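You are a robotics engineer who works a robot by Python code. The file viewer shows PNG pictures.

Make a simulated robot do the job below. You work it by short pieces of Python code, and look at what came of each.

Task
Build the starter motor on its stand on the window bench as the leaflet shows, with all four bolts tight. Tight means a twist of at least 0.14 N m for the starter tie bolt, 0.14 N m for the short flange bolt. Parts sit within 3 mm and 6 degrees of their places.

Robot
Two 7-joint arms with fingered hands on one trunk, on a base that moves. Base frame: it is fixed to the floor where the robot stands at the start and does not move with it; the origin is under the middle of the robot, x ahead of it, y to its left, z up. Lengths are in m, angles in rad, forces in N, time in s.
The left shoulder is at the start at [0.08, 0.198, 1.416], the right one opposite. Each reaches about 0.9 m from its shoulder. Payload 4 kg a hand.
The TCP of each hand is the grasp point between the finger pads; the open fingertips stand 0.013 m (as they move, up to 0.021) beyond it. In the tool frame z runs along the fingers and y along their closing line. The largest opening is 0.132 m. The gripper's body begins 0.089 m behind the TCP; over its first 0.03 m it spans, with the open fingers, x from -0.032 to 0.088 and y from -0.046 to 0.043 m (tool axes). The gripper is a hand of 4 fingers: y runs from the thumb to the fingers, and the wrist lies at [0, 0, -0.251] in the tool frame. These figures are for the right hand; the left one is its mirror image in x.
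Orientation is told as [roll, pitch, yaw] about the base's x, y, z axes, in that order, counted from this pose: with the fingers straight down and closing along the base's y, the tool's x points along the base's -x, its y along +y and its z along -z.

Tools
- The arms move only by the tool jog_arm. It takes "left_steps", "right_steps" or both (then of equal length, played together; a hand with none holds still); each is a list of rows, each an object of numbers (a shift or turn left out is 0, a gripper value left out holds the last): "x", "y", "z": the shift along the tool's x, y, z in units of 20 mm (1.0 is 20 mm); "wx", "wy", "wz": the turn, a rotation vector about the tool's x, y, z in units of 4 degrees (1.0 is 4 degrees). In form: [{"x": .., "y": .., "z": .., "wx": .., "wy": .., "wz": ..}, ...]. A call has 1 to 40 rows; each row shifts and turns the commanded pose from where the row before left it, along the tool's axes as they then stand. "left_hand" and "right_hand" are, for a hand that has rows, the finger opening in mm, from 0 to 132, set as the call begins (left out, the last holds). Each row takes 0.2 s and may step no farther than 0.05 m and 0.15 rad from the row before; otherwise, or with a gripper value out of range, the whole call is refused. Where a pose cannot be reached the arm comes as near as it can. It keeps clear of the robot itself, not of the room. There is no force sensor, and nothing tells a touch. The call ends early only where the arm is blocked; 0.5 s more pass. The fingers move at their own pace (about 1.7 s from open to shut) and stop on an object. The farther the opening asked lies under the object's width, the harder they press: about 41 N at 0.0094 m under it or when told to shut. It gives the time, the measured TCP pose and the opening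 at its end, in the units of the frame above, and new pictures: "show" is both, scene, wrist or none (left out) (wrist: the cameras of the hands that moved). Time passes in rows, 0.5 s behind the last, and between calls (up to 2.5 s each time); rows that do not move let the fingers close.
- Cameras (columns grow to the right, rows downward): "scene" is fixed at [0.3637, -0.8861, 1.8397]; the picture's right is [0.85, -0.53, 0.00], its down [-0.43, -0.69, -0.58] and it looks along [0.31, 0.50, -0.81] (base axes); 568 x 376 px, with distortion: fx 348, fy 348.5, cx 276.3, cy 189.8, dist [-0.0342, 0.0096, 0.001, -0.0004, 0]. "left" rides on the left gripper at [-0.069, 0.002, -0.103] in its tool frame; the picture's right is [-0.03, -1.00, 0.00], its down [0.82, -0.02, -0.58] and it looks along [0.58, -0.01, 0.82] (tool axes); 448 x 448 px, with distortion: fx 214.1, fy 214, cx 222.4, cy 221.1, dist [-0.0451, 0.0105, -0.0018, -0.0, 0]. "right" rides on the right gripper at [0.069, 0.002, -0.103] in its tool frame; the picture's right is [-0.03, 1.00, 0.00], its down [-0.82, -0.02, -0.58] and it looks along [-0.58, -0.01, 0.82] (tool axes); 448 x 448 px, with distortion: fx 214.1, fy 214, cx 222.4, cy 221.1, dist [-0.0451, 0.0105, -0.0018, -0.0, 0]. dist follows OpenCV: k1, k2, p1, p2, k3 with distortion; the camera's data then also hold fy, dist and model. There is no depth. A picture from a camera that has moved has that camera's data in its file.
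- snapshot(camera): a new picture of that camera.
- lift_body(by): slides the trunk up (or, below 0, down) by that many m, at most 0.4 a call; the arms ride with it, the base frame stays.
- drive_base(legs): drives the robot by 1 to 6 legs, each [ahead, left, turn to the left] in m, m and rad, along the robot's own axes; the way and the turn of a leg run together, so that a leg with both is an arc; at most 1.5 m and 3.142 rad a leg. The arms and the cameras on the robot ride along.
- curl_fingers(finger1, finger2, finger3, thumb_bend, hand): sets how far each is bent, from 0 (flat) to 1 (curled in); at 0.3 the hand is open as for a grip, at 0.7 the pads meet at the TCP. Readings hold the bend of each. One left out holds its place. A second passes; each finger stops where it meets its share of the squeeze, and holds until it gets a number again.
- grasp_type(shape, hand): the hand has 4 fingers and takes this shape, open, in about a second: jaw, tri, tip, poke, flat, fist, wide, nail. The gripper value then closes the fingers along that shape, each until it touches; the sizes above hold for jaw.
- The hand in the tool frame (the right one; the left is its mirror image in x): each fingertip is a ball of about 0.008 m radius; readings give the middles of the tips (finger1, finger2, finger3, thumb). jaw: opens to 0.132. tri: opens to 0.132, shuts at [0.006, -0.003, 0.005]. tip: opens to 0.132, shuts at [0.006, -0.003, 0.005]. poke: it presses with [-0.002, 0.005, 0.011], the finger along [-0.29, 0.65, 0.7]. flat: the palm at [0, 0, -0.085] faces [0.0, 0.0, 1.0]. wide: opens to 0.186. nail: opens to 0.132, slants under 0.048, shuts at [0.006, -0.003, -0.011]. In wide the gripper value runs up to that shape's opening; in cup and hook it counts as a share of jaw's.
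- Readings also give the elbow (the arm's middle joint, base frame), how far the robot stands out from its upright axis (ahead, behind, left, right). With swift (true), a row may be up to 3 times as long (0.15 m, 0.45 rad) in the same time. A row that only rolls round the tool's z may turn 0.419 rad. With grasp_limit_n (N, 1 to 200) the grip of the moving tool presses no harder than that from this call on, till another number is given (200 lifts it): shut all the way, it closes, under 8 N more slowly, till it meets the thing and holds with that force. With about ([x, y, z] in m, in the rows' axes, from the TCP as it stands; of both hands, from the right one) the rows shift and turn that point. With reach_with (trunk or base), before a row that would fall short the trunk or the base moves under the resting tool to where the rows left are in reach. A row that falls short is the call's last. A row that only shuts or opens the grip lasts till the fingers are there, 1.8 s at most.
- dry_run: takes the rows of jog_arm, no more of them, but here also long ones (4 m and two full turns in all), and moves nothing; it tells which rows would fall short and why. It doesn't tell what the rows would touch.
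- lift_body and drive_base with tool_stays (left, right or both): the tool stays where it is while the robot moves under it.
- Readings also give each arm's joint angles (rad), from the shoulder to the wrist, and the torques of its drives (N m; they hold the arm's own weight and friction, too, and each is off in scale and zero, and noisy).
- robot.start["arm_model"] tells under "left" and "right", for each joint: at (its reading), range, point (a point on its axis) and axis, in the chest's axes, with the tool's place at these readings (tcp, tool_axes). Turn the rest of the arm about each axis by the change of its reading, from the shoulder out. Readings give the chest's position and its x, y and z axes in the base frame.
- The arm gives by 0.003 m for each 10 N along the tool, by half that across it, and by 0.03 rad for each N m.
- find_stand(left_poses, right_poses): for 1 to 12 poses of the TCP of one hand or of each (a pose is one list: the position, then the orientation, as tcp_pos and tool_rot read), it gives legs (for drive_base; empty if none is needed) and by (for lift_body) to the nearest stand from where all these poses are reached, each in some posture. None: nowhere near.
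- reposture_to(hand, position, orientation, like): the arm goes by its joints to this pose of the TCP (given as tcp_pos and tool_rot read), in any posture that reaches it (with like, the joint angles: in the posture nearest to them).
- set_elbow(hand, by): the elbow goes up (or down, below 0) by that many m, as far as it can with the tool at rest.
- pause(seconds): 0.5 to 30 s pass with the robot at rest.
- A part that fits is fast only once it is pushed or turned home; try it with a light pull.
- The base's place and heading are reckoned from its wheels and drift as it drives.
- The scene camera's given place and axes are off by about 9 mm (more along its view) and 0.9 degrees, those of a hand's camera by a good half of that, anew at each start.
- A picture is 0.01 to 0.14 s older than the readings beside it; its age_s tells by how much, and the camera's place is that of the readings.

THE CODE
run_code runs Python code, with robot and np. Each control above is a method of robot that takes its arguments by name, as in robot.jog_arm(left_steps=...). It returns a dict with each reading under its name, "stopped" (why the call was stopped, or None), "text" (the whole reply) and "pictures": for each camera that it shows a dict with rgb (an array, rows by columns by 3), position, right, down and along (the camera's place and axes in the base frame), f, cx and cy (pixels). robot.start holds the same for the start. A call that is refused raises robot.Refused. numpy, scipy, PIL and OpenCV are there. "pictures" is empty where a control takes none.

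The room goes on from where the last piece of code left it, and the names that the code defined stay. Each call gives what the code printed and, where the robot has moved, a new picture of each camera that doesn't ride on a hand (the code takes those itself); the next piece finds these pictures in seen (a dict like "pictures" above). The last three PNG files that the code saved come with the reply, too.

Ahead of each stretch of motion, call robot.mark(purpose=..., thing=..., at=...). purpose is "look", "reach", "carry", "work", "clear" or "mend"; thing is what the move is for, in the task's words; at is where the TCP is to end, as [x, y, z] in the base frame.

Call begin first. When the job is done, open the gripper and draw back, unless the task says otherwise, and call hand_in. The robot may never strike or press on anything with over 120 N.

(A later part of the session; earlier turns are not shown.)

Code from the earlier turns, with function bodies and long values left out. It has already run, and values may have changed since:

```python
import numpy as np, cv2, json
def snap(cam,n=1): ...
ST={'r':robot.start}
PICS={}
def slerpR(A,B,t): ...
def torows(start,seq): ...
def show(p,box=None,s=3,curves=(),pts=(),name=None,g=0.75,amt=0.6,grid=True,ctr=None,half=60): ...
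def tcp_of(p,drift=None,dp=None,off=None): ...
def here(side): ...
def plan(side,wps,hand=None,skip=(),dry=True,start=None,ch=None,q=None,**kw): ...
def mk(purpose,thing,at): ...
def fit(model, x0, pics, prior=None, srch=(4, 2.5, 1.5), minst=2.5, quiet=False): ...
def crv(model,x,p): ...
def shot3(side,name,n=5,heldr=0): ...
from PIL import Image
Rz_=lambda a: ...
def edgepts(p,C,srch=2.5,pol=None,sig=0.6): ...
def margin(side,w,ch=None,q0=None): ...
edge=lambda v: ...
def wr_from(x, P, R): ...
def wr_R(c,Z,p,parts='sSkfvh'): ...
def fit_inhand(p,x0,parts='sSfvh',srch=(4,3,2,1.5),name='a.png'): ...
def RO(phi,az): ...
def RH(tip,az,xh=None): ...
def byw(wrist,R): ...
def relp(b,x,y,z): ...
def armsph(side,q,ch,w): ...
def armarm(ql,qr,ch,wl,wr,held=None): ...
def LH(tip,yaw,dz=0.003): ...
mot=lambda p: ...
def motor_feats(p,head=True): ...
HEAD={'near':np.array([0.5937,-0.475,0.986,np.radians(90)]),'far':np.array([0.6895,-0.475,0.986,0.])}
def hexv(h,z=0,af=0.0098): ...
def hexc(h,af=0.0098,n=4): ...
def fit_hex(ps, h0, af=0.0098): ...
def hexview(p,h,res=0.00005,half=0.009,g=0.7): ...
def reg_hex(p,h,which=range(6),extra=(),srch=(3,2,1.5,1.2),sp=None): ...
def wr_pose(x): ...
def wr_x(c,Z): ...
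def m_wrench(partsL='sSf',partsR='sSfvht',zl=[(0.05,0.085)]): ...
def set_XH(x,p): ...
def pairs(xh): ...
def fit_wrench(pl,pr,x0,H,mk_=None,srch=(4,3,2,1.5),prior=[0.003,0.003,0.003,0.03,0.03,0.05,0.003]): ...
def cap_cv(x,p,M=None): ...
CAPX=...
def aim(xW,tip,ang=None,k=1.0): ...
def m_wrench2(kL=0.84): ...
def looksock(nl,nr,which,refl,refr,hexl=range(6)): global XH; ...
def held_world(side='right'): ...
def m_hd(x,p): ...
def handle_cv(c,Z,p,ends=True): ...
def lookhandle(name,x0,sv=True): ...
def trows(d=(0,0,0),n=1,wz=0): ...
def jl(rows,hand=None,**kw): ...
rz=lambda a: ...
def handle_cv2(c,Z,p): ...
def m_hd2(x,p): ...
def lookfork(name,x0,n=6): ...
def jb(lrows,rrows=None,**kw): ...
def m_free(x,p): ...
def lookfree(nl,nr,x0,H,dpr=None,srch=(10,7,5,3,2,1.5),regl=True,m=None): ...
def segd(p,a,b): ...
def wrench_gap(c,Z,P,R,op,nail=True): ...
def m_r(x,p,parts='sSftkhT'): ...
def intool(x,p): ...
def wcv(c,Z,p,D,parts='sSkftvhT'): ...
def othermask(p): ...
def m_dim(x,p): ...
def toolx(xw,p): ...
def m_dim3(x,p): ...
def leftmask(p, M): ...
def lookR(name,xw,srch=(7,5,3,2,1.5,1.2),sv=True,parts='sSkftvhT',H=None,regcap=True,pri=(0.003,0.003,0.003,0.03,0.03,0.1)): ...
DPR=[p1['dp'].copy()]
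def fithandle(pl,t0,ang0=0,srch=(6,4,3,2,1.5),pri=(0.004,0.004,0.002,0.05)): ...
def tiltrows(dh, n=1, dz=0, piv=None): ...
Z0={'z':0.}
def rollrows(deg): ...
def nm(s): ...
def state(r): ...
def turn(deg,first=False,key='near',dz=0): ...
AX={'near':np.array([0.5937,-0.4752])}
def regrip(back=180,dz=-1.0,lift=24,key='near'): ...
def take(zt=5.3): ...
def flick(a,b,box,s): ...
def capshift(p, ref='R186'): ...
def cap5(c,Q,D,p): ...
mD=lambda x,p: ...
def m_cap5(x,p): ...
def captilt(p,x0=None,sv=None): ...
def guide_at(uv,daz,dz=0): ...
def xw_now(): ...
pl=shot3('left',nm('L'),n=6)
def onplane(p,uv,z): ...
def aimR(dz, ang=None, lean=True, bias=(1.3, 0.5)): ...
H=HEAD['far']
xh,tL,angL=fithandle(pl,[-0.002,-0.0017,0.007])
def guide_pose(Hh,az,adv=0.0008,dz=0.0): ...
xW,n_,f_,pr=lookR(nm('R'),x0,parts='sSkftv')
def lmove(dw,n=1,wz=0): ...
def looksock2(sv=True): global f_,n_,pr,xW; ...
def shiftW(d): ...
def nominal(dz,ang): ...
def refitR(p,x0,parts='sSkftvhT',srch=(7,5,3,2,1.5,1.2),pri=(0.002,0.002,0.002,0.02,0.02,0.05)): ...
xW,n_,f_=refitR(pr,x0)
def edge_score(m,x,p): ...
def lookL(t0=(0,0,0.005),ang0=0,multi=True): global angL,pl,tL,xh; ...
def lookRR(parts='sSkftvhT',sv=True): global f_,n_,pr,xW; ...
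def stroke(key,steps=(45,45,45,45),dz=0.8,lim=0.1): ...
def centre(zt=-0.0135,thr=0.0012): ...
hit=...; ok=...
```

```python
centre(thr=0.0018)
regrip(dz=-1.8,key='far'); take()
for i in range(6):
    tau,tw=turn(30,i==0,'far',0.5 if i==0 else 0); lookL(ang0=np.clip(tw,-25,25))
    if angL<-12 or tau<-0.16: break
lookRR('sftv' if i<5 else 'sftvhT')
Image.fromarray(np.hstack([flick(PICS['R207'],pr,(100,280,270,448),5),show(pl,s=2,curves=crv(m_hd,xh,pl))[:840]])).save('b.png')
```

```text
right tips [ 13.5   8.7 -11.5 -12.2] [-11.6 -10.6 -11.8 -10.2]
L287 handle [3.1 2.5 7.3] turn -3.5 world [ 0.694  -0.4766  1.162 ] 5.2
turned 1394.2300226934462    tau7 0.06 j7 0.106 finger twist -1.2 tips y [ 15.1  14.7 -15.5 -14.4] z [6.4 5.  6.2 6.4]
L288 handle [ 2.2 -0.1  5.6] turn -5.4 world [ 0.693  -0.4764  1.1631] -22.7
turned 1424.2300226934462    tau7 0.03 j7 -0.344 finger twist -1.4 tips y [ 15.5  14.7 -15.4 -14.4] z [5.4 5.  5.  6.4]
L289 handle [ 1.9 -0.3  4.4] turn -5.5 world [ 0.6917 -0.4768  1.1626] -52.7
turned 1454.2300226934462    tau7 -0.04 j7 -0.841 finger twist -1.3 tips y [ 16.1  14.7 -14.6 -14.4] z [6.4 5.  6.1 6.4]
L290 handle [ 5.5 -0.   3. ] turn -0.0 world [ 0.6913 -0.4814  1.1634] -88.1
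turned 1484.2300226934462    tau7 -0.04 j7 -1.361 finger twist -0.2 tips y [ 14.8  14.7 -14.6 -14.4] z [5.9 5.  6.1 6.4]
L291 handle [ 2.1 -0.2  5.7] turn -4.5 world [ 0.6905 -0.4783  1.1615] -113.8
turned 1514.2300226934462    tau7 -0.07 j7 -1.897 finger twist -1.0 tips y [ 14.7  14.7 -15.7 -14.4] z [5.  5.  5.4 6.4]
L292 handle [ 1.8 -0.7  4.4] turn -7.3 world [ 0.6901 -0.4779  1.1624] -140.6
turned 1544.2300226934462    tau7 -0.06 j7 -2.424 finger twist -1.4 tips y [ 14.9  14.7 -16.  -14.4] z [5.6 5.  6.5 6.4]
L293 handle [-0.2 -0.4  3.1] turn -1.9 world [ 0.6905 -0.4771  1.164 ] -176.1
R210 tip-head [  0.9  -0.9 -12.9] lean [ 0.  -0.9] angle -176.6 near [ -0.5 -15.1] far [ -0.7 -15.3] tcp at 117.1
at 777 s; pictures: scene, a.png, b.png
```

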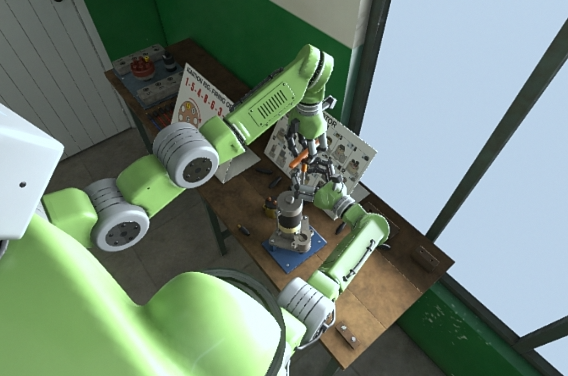

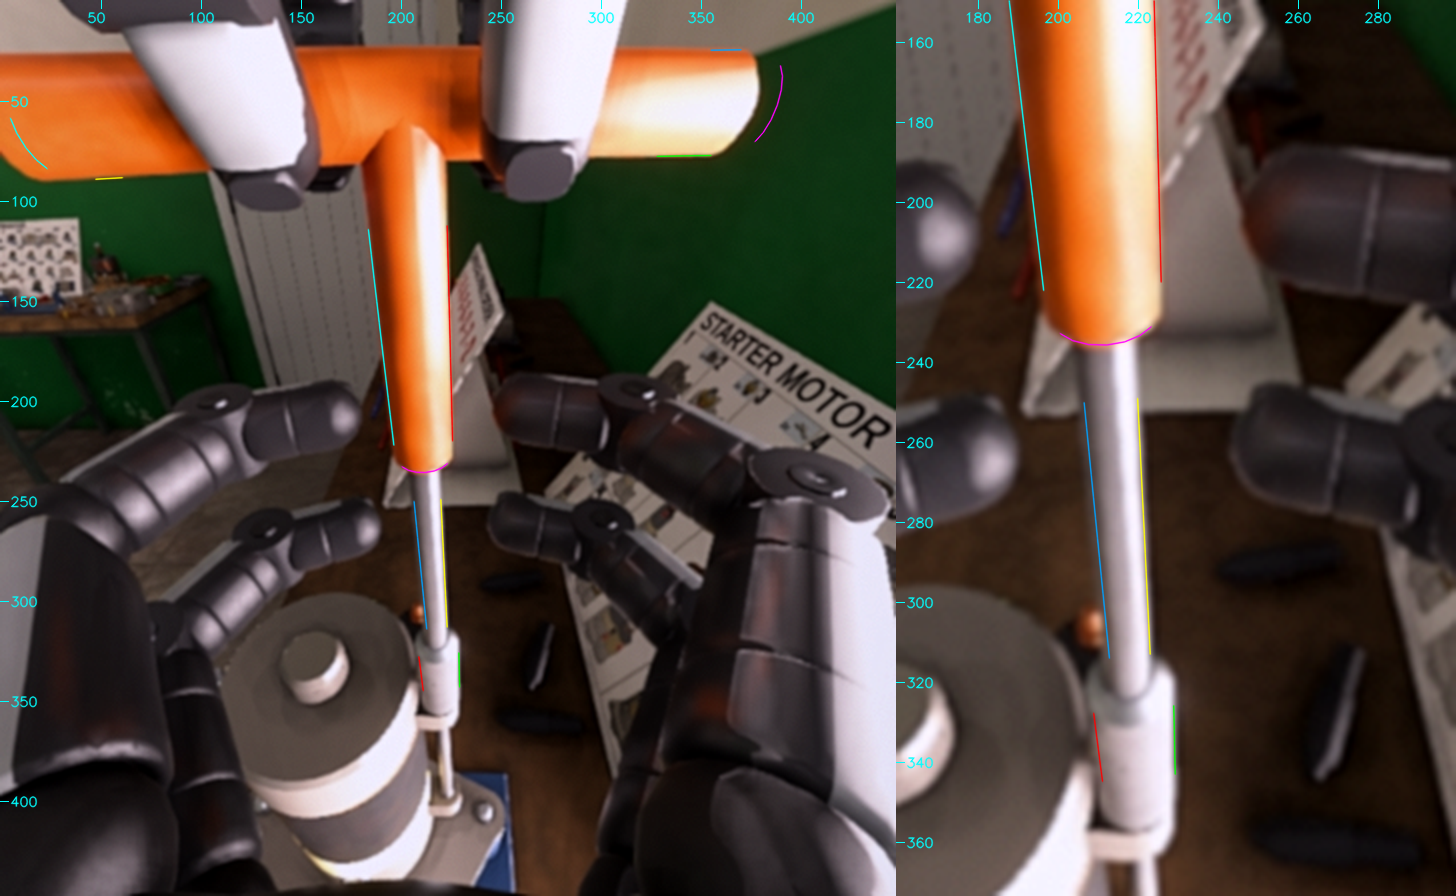

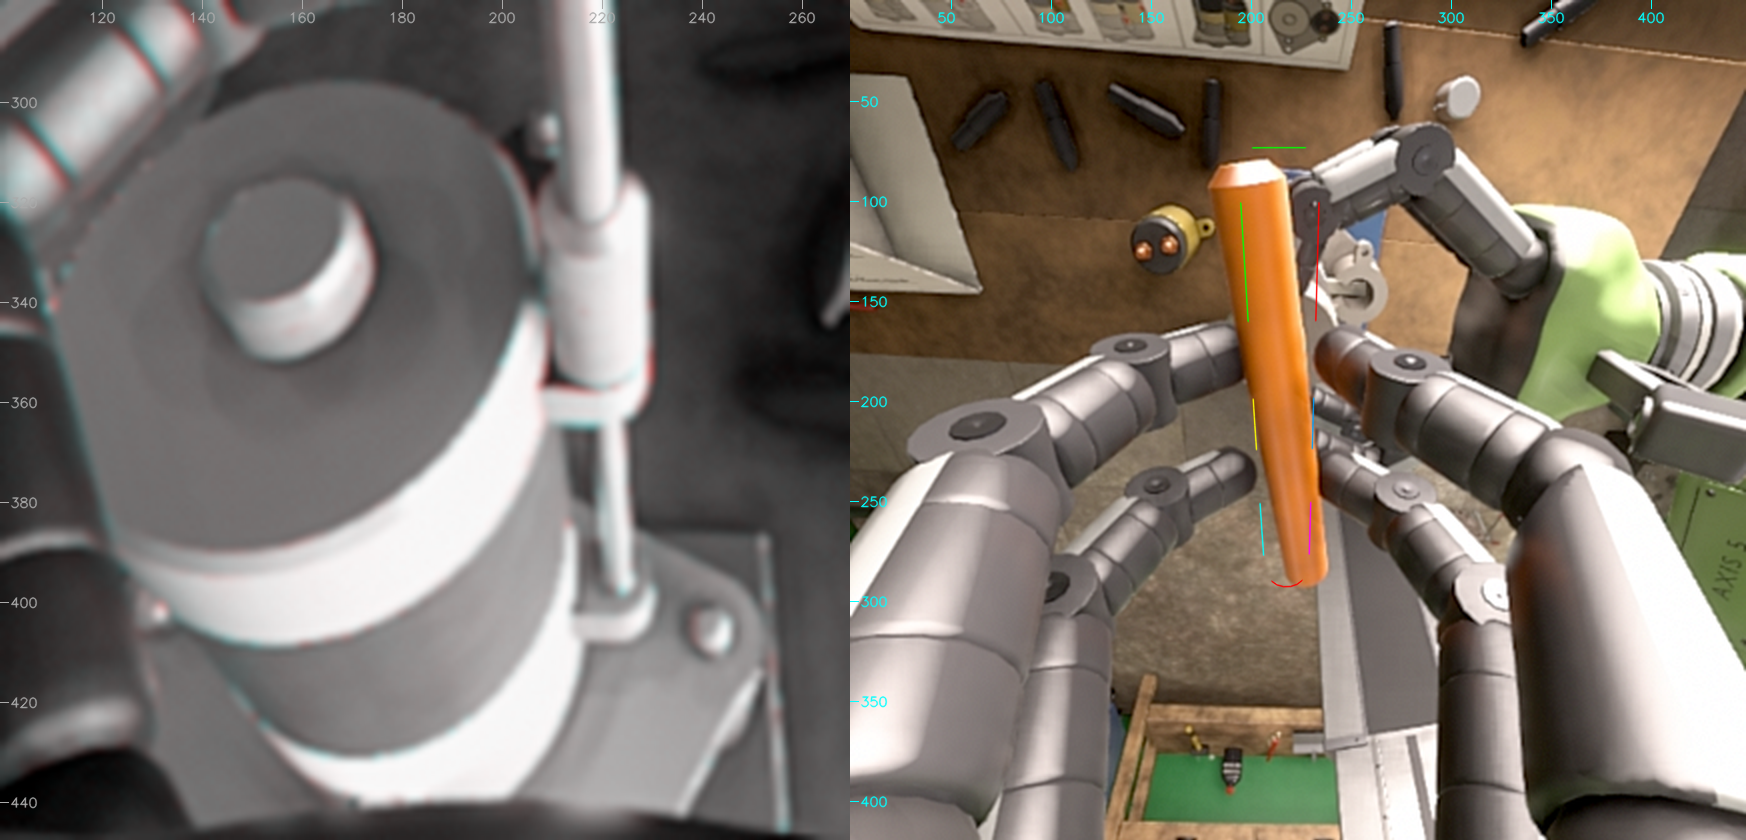

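```python
def fitL(t0=(0,0,0.005),angs=(0,)):
    global xh,tL,angL
    P,R=tcp_of(pl); best=None
    for a0 in angs:
      for dx in (-0.0035,0,0.0035):
        x=fit(m_hd,np.r_[P+R@(np.array(t0)+[dx,0,0]),np.arctan2(R[1,0],R[0,0])-np.radians(a0)],[pl],prior=(0.004,0.004,0.002,0.06),srch=(6,4,3,2,1.5),quiet=True); s=edge_score(m_hd,x,pl)
        if best is None or s>best[0]: best=(s,x)
    xh=best[1]; tL=R.T@(xh[:3]-P); a=R.T@Rz_(xh[3])[:,0]; angL=np.degrees(np.arctan(a[1]/a[0]))
    print(pl['name'],'handle',(tL*1000).round(1),'turn',angL.round(1),'world',xh[:3].round(4),np.degrees(xh[3]).round(1),'score',round(best[0])); return tL,angL
def lookL(t0=(0,0,0.005),ang0=0,angs=None):
    global pl
    pl=shot3('left',nm('L'),n=6); return fitL(t0,angs or (ang0,))
fitL(angs=(-4,-8,-12))
print([robot.snapshot(camera='left').get('left_joint torques',[None]*7)[6] for i in range(10)])
x0=xW.copy(); x0[5]=xh[3]; xW,n_,f_=refitR(pr,x0,'sftvhT')
```

```text
L293 handle [ 1.8 -0.7  4.3] turn -8.3 world [ 0.6884 -0.4775  1.1628] -169.7 score 1085
[None, None, None, None, None, None, None, None, None, None]
tip-head [  0.9  -1.1 -12.7] lean [ 0.  -1.1] angle -170.3 near [ -0.5 -15.5] far [ -0.6 -15.6] tcp at 116.9
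at 777 s; pictures: a.png
```

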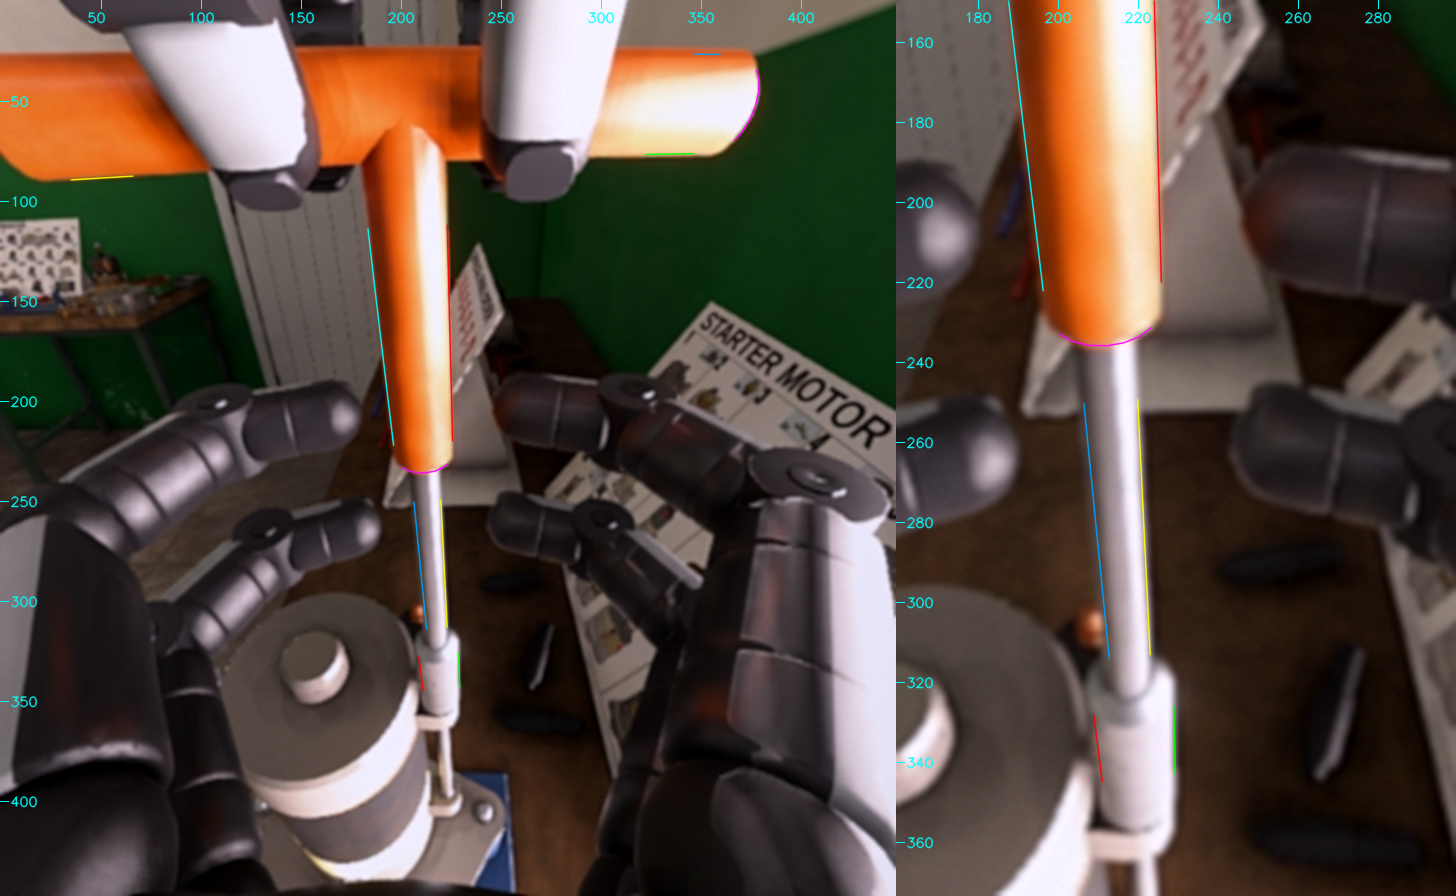

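```python
def take(zt=5.3,lim=16):
    d=np.array([tL[0]*1000-0.7,tL[1]*1000+0.5,tL[2]*1000-zt]); d=np.where(np.abs(d)<[2.5,2.5,1.4],0,d*0.7); a=angL if abs(angL)>2 else 0
    assert np.abs(d).max()<4.5 and abs(a)<8.5,(d,a)
    if d.any() or a: jl(trows(d,1,wz=a))
    return jl([Z0],hand=13.0,grasp_limit_n=lim)
centre(thr=0.0015)
regrip(back=187,dz=-1.3,key='far'); r=take(); state(r)
for i,a in enumerate((50,40,30,30,30)):
    tau,tw=turn(a,i==0,'far',0.5 if i==0 else 0); lookL(angs=(-4,-9,-14))
    if angL<-15 or tau<-0.17: break
Image.fromarray(np.hstack([flick(PICS['R207'],shot3('right','Rtmp',n=6),(100,280,270,448),5),show(pl,s=2,curves=crv(m_hd,xh,pl))[:840]])).save('b.png')
```

```text
R211 tip-head [  0.9  -1.  -12.9] lean [-0.2 -0.4] angle -171.0 near [ -0.9 -13.9] far [ -1.  -14.5] tcp at 116.8
right tips [ 10.9   7.5 -11.9 -15.3] [-11.5 -11.3 -10.6 -10.7]
L294 handle [0.7 0.  7.4] turn -0.5 world [ 0.6903 -0.4741  1.1627] 9.1 score 1262
   tau7 0.1 j7 0.672 finger twist -0.4 tips y [ 12.5  11.8 -12.7 -12.9] z [5.1 4.2 4.4 4.1]
Traceback (most recent call last):
  File "code710", line 9, in <module>
    tau,tw=turn(a,i==0,'far',0.5 if i==0 else 0); lookL(angs=(-4,-9,-14))
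           ~~~~^^^^^^^^^^^^^^^^^^^^^^^^^^^^^^^^^
  File "code678", line 6, in turn
    rows=rollrows(deg)
  File "code675", line 6, in rollrows
    assert np.abs(w).max()<23.9
           ^^^^^^^^^^^^^^^^^^^^
AssertionError
at 785 s; pictures: scene, a.png
```

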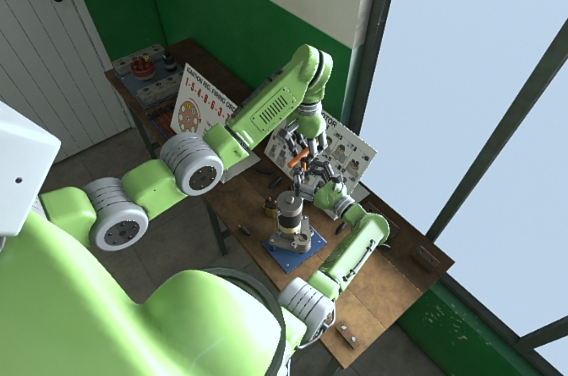

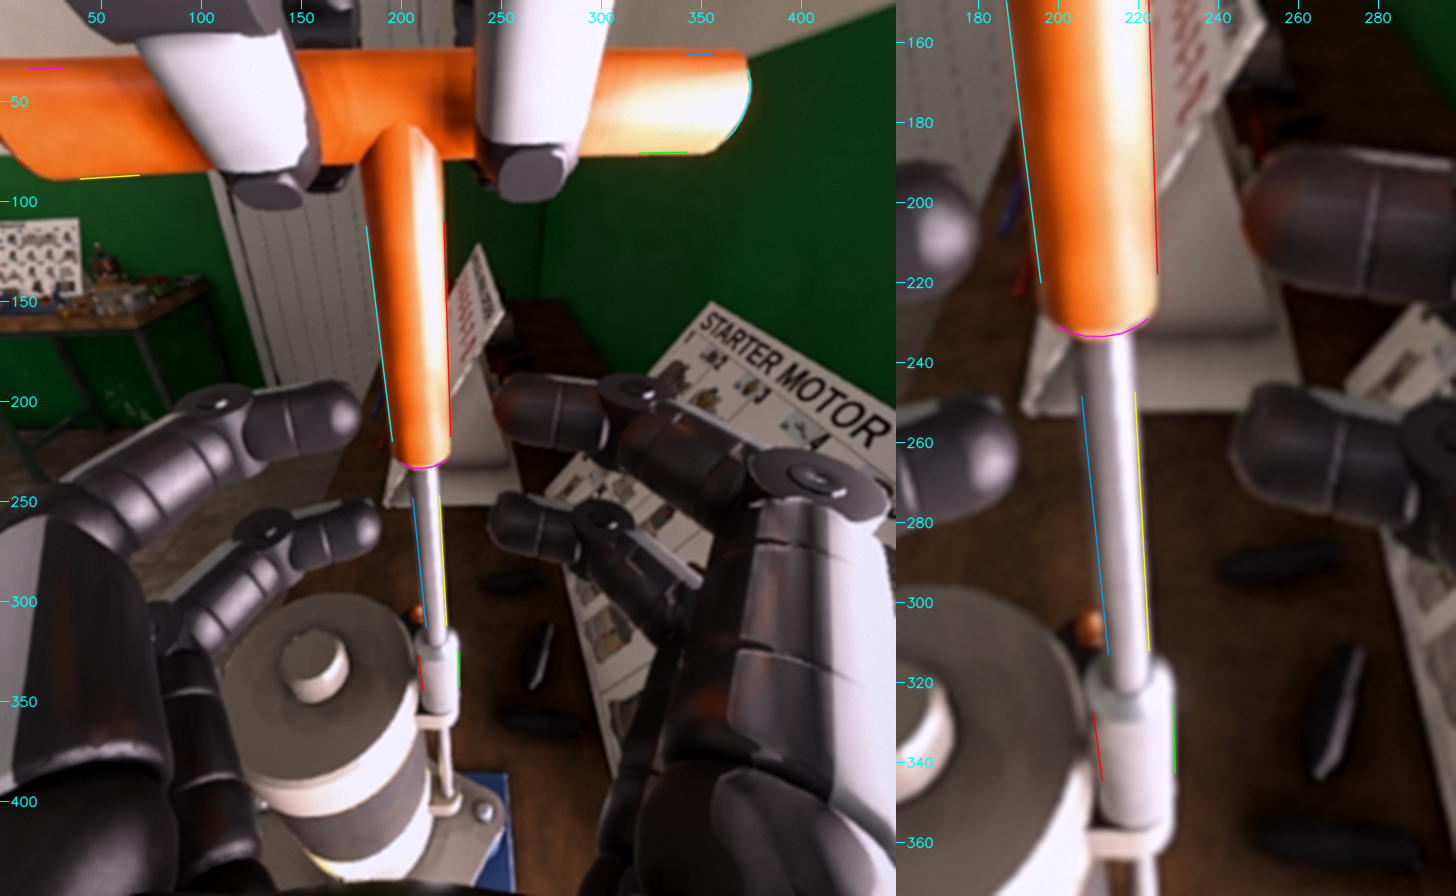

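```python
def rollrows(deg):
    n=int(np.ceil(abs(deg)/22.5))+(1 if abs(deg)>45 else 0); w=np.ones(n)
    if n>2: w[0]=w[-1]=0.5
    w=w/w.sum()*deg
    assert np.abs(w).max()<23.9
    return [rz(float(a)) for a in w]
for i,a in enumerate((50,40,30,30,30)):
    tau,tw=turn(a,i==0,'far',0.5 if i==0 else 0); lookL(angs=(-4,-9,-14))
    if angL<-15 or tau<-0.17: break
Image.fromarray(np.hstack([flick(PICS['R207'],shot3('right','Rtmp',n=6),(100,280,270,448),5),show(pl,s=2,curves=crv(m_hd,xh,pl))[:840]])).save('b.png')
```

```text
turned 1594.2300226934462    tau7 -0.14 j7 -0.087 finger twist -4.9 tips y [ 13.5  10.9 -16.  -12.4] z [5.3 4.2 5.7 3.6]
L295 handle [ 0.5 -0.7  4.3] turn -6.4 world [ 0.6921 -0.474   1.1633] -34.4 score 1138
turned 1634.2300226934462    tau7 -0.23 j7 -0.731 finger twist -14.8 tips y [ 20.5  10.6 -21.5 -12.4] z [6.5 3.8 7.4 3.6]
L296 handle [-3.   2.2  9.5] turn -12.7 world [ 0.6886 -0.4715  1.1545] -67.8 score 676
at 789 s; pictures: scene, b.png
```

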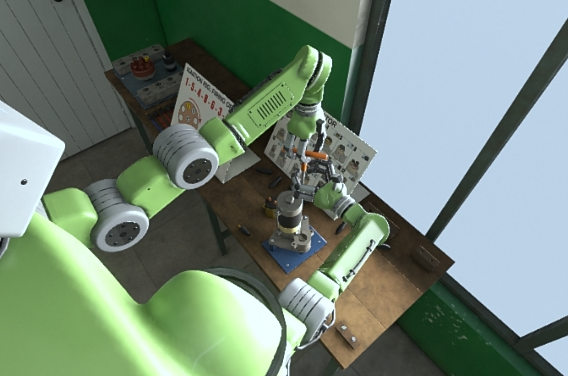

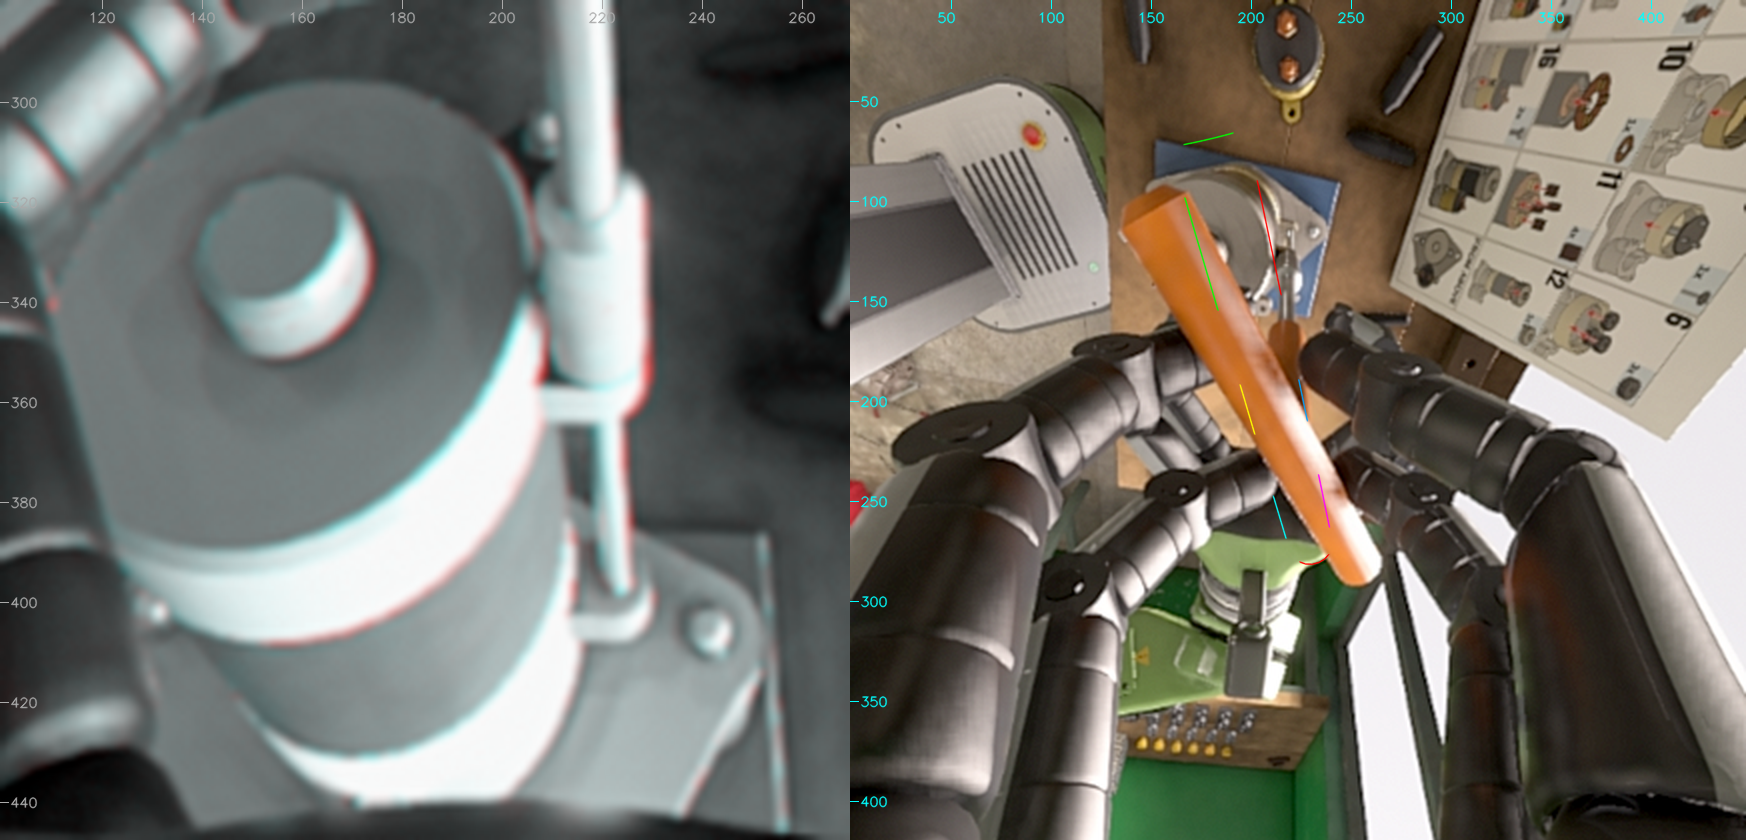

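```python
fitL(angs=(-20,-25,-30)); lag=angL
r=jl(rollrows(lag-3)); state(r); lookL(angs=(-5,0,4)); x0=xW.copy(); lookRR('sftv')
PL,RL=here('left'); P,R=here('right'); yaw=np.degrees(np.arctan2(RL[1,0],RL[0,0])); print(PL,yaw)
HN=HEAD['near']; print(HN)
D=np.r_[HN[:2]-H[:2],0]
azR=np.degrees(np.arctan2(R[1,2],R[0,2]))
wg=guide_pose(np.r_[HN[:2],0.986],azR+8,adv=0.0010,dz=-0.001)
rw=[(P+[0,0,0.012],R),(wg[0]+[0,0,0.012],wg[1]),wg]
lw=[(PL+[0,0,0.014],RL),(PL+[0,0,0.036]+0.1*D,Rz_(np.radians(20))@RL),(np.r_[AX['near'],PL[2]+0.034],Rz_(np.radians(70-yaw))@RL)]
plan('right',rw,hand=40,blend=0.01); plan('left',lw,hand=13,blend=0.01); print(margin('right',wg),margin('left',lw[-1]))
show(pl,s=2,curves=crv(m_hd,xh,pl),name='b.png')
```

```text
L296 handle [ 4.4 -0.8  3.1] turn -26.5 world [ 0.6928 -0.4782  1.161 ] -54.0 score 1040
   tau7 -0.03 j7 -0.284 finger twist 2.1 tips y [ 13.6  14.8 -12.8 -14.3] z [5.1 5.9 5.3 5. ]
L297 handle [ 2.  -0.1  3.2] turn 1.1 world [ 0.6913 -0.4757  1.1624] -52.4 score 1096
R212 tip-head [  0.7  -1.2 -13.1] lean [ 0.2 -0.4] angle -52.4 near [  0.3 -14.1] far [ -0.  -14.6] tcp at 117.0
[ 0.69   -0.4742  1.1655] -51.37117276125556
[ 0.5937 -0.475   0.9825  0.178 ]
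right 5 rows; every row is in reach | close: {} of 12 | ik 0.0001 [ 0.15 -0.28  1.07  0.64  2.16 -1.77  0.39]
left 18 rows; every row is in reach | close: {} of 28 | ik 0.0001 [-0.46  0.37  1.46  0.22  1.86  2.84  1.54]
(np.float64(0.731), array([ 0.15,  0.02,  0.28,  1.34,  2.13, -1.76,  0.6 ]), np.float64(0.0)) (np.float64(0.111), array([-0.46,  0.38,  1.5 ,  0.15,  1.94,  2.75,  1.63]), np.float64(0.0))
b.png L297 box (0, 0, 448, 448) s 2
at 789 s; pictures: scene, a.png, b.png
```

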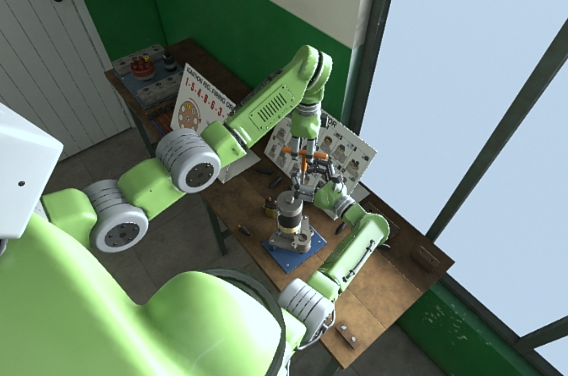

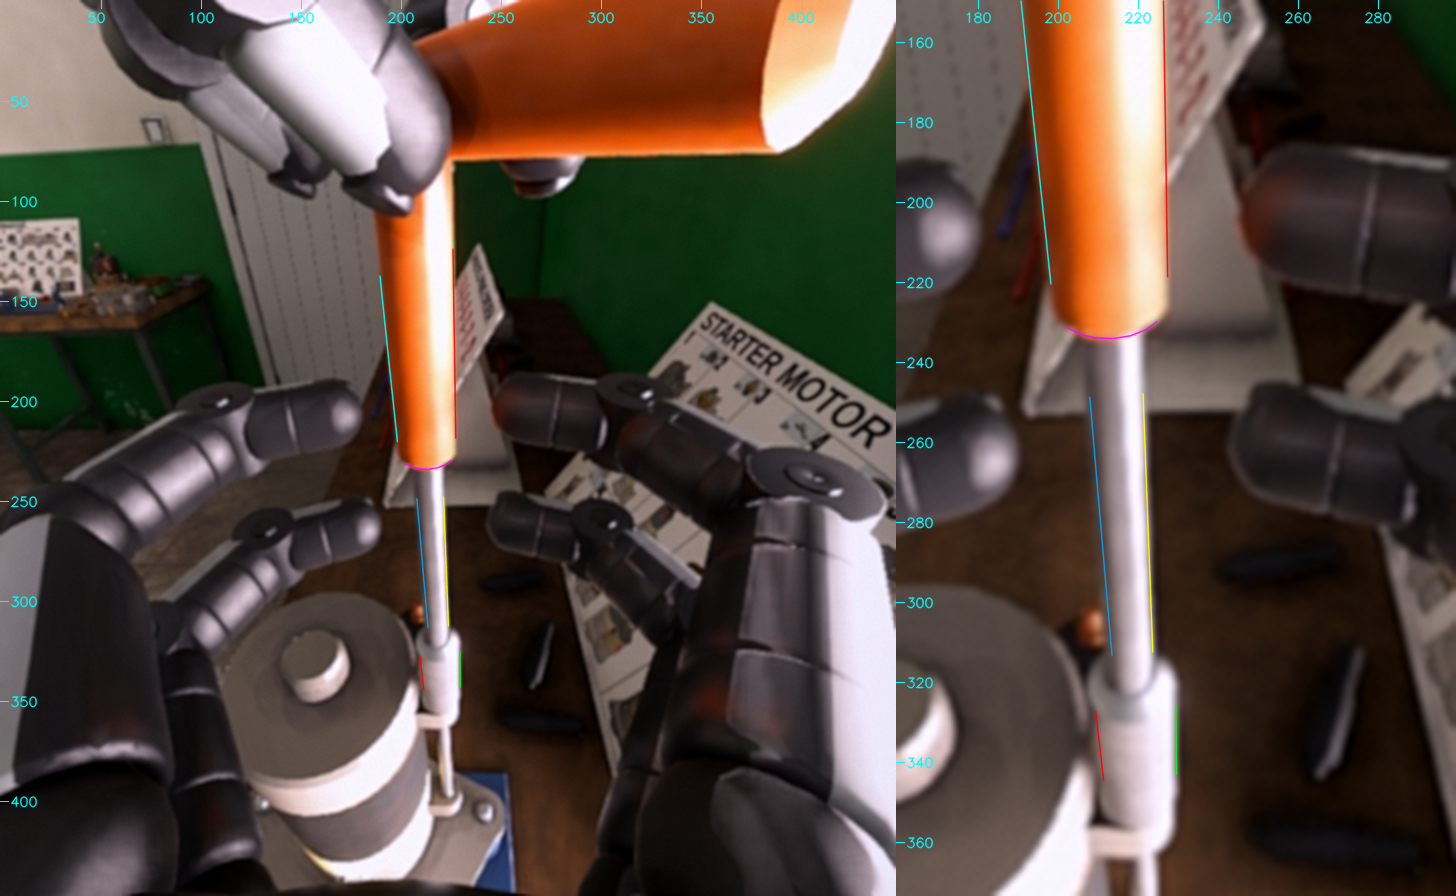

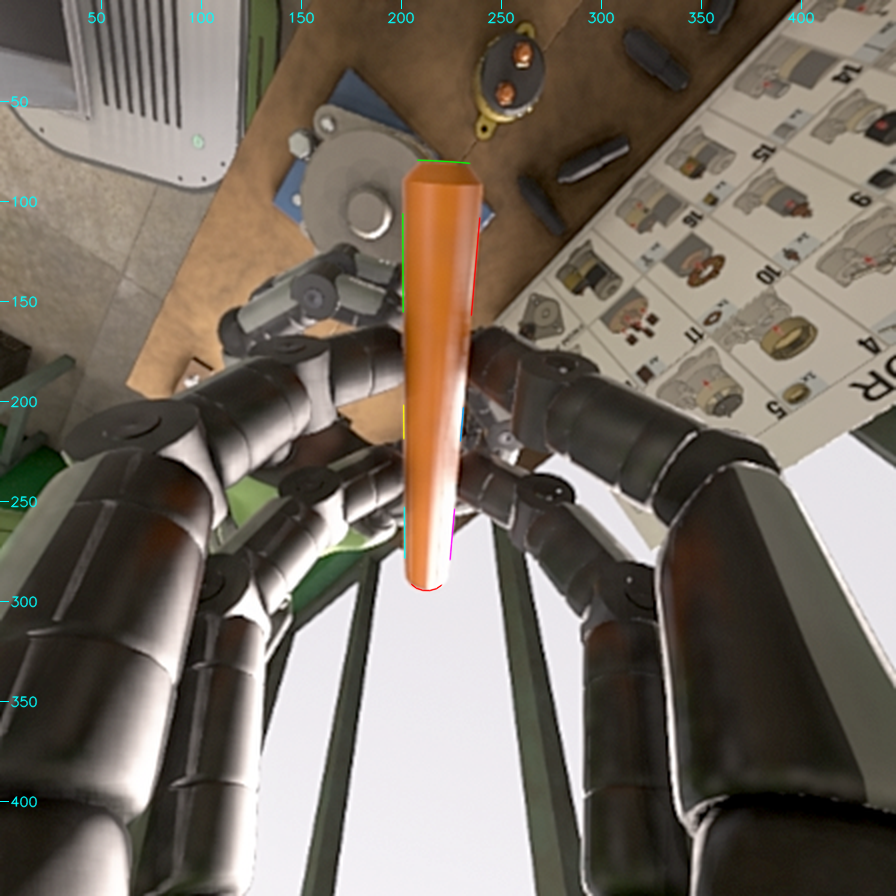

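```python
def carry2(PL,RL,PR,RR,LT,dyaw,RT,lift=0.036,n=18,rl=0.0):
    # left goes up and over to LT (position), turning dyaw; the open right hand keeps pace to RT
    ss=lambda t:np.clip(t,0,1)**2*(3-2*np.clip(t,0,1)); ls=[];rs=[]
    k=np.arange(1,n+1); w=np.minimum(1,np.minimum(k-1.5,n-k+1)/2.0).clip(0); rot=np.cumsum(w)/w.sum()
    for i in k:
        zf=ss(i/4); hf=ss((i-2.5)/(n-2.5))
        p=PL+(LT-PL)*hf; p[2]=PL[2]+lift*zf+(LT[2]-PL[2]-lift)*ss((hf-0.8)/0.2); ls.append((p,Rz_(np.radians(dyaw*rot[i-1]))@RL))
        q=PR+(RT[0]-PR)*hf; q[2]+=rl*np.sin(np.pi*hf); rs.append((q,slerpR(RR,RT[1],hf)))
    return torows((PL,RL),ls),torows((PR,RR),rs)
lr,rr=carry2(PL,RL,P,R,np.r_[AX['near'],PL[2]+0.034],70+52.4,wg,n=19)
print(max(abs(k['wz'])*4 for k in lr)); print(robot.dry_run(left_steps=lr,right_steps=rr)['text'].split('\n')[0])
mk('carry','wrench',np.r_[AX['near'],PL[2]+0.034])
r=jb(lr,rr,right_hand=38); state(r)
H=HEAD['near']; lookL((0.002,0,0.003))
xW=nominal(0.025,xh[3]); xW[3:5]+=(xh[:2]-H[:2])/0.19*0; xW[:2]+=xh[:2]-H[:2]
xW,n_,f_,pr=lookR(nm('R'),xW,parts='sSkftv',pri=(0.004,0.004,0.001,0.02,0.02,0.05))
show(pr,ctr=H[:3]+[0,0,0.012],half=35,s=13,g=0.9,curves=hexc(H,0.0096)+crv(cap_cv,CAPX,pr),name='b.png'); print(pr['dp'])
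```

```text
7.41804
every row is in reach
   tau7 0.04 j7 1.518 finger twist 1.2 tips y [ 14.1  14.8 -13.5 -14.3] z [4.6 5.9 5.2 5. ]
L298 handle [-0.8 -0.6  2.8] turn 0.3 world [ 0.5937 -0.4752  1.1974] 70.5 score 332
R213 tip-head [ 0.8 -1.9 25.4] lean [-0.  -1.5] angle 70.5 near [ -9.9 -14. ] far [-10.5 -13.9] tcp at 83.3
b.png R213 box (170, 298, 240, 368) s 13
[ 0.0024  0.0045 -0.0001 -0.      0.      0.    ]
at 794 s; pictures: scene, a.png, b.png
```

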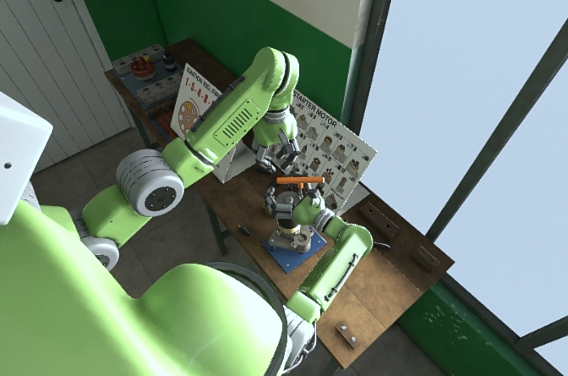

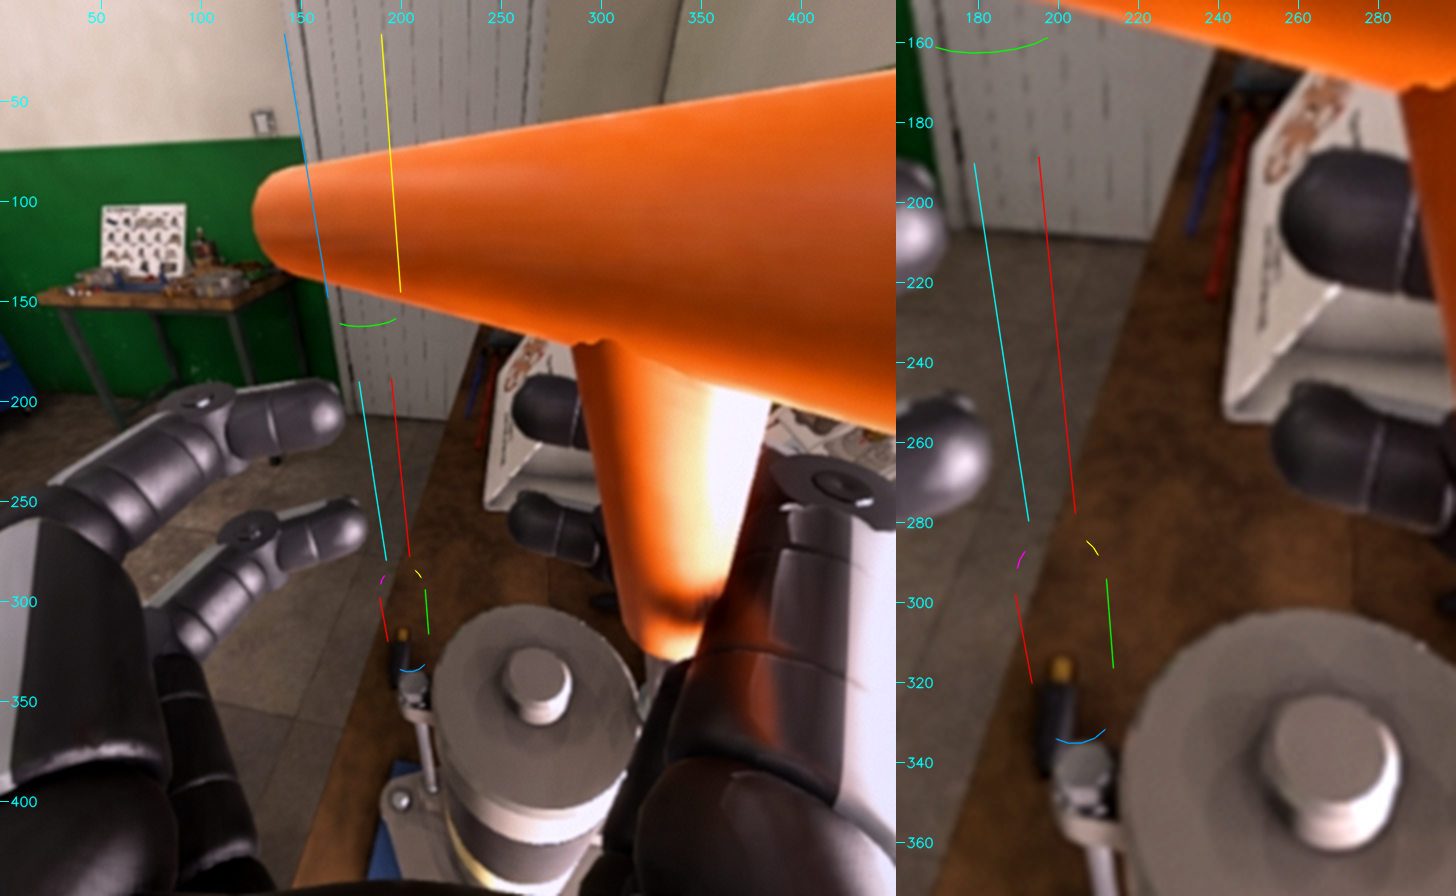

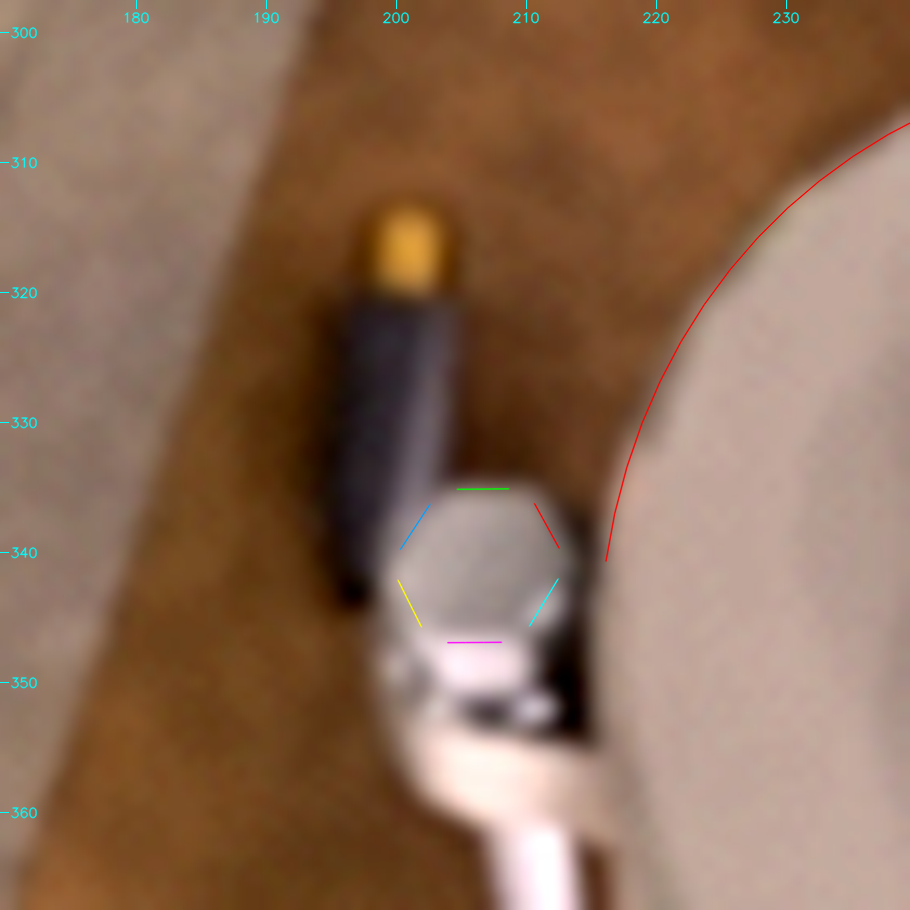

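```python
r=ST['r']; print(r['right_joint torques'],r['right_fingertips'],here('right'))
pl=shot3('left','L298',n=10); pr=shot3('right','R213',n=10); pr['dp']=np.array([0.0024,0.0045,-0.0001,0,0,0])
show(pl,s=4,name='a.png',pts=[HEAD['far'][:3],HEAD['near'][:3]])
show(pr,box=(230,150,448,448),s=5,g=0.6,name='b.png',pts=[HEAD['far'][:3]-[0,0,0.004]])
sc5=snap('scene',16); sc5['side']='scene'; sc5['name']='S'
show(sc5,box=(245,140,365,260),s=10,name='c.png')
```

```text
[-4.16, 4.14, 7.85, 4.39, 0.11, -1.26, 0.4] [[0.0183, 0.0268, -0.0109], [-0.0186, 0.0281, -0.0112], [-0.0173, -0.0275, -0.0113], [0.0197, -0.0266, -0.0111]] (array([ 0.602 , -0.4635,  1.0917]), array([[-0.0173,  0.9841, -0.1767],
       [-0.0237,  0.1763,  0.984 ],
       [ 0.9996,  0.0213,  0.0203]]))
a.png L298 box (0, 0, 448, 448) s 4
b.png R213 box (230, 150, 448, 448) s 5
c.png S box (245, 140, 365, 260) s 10
at 794 s; pictures: a.png, b.png, c.png
```

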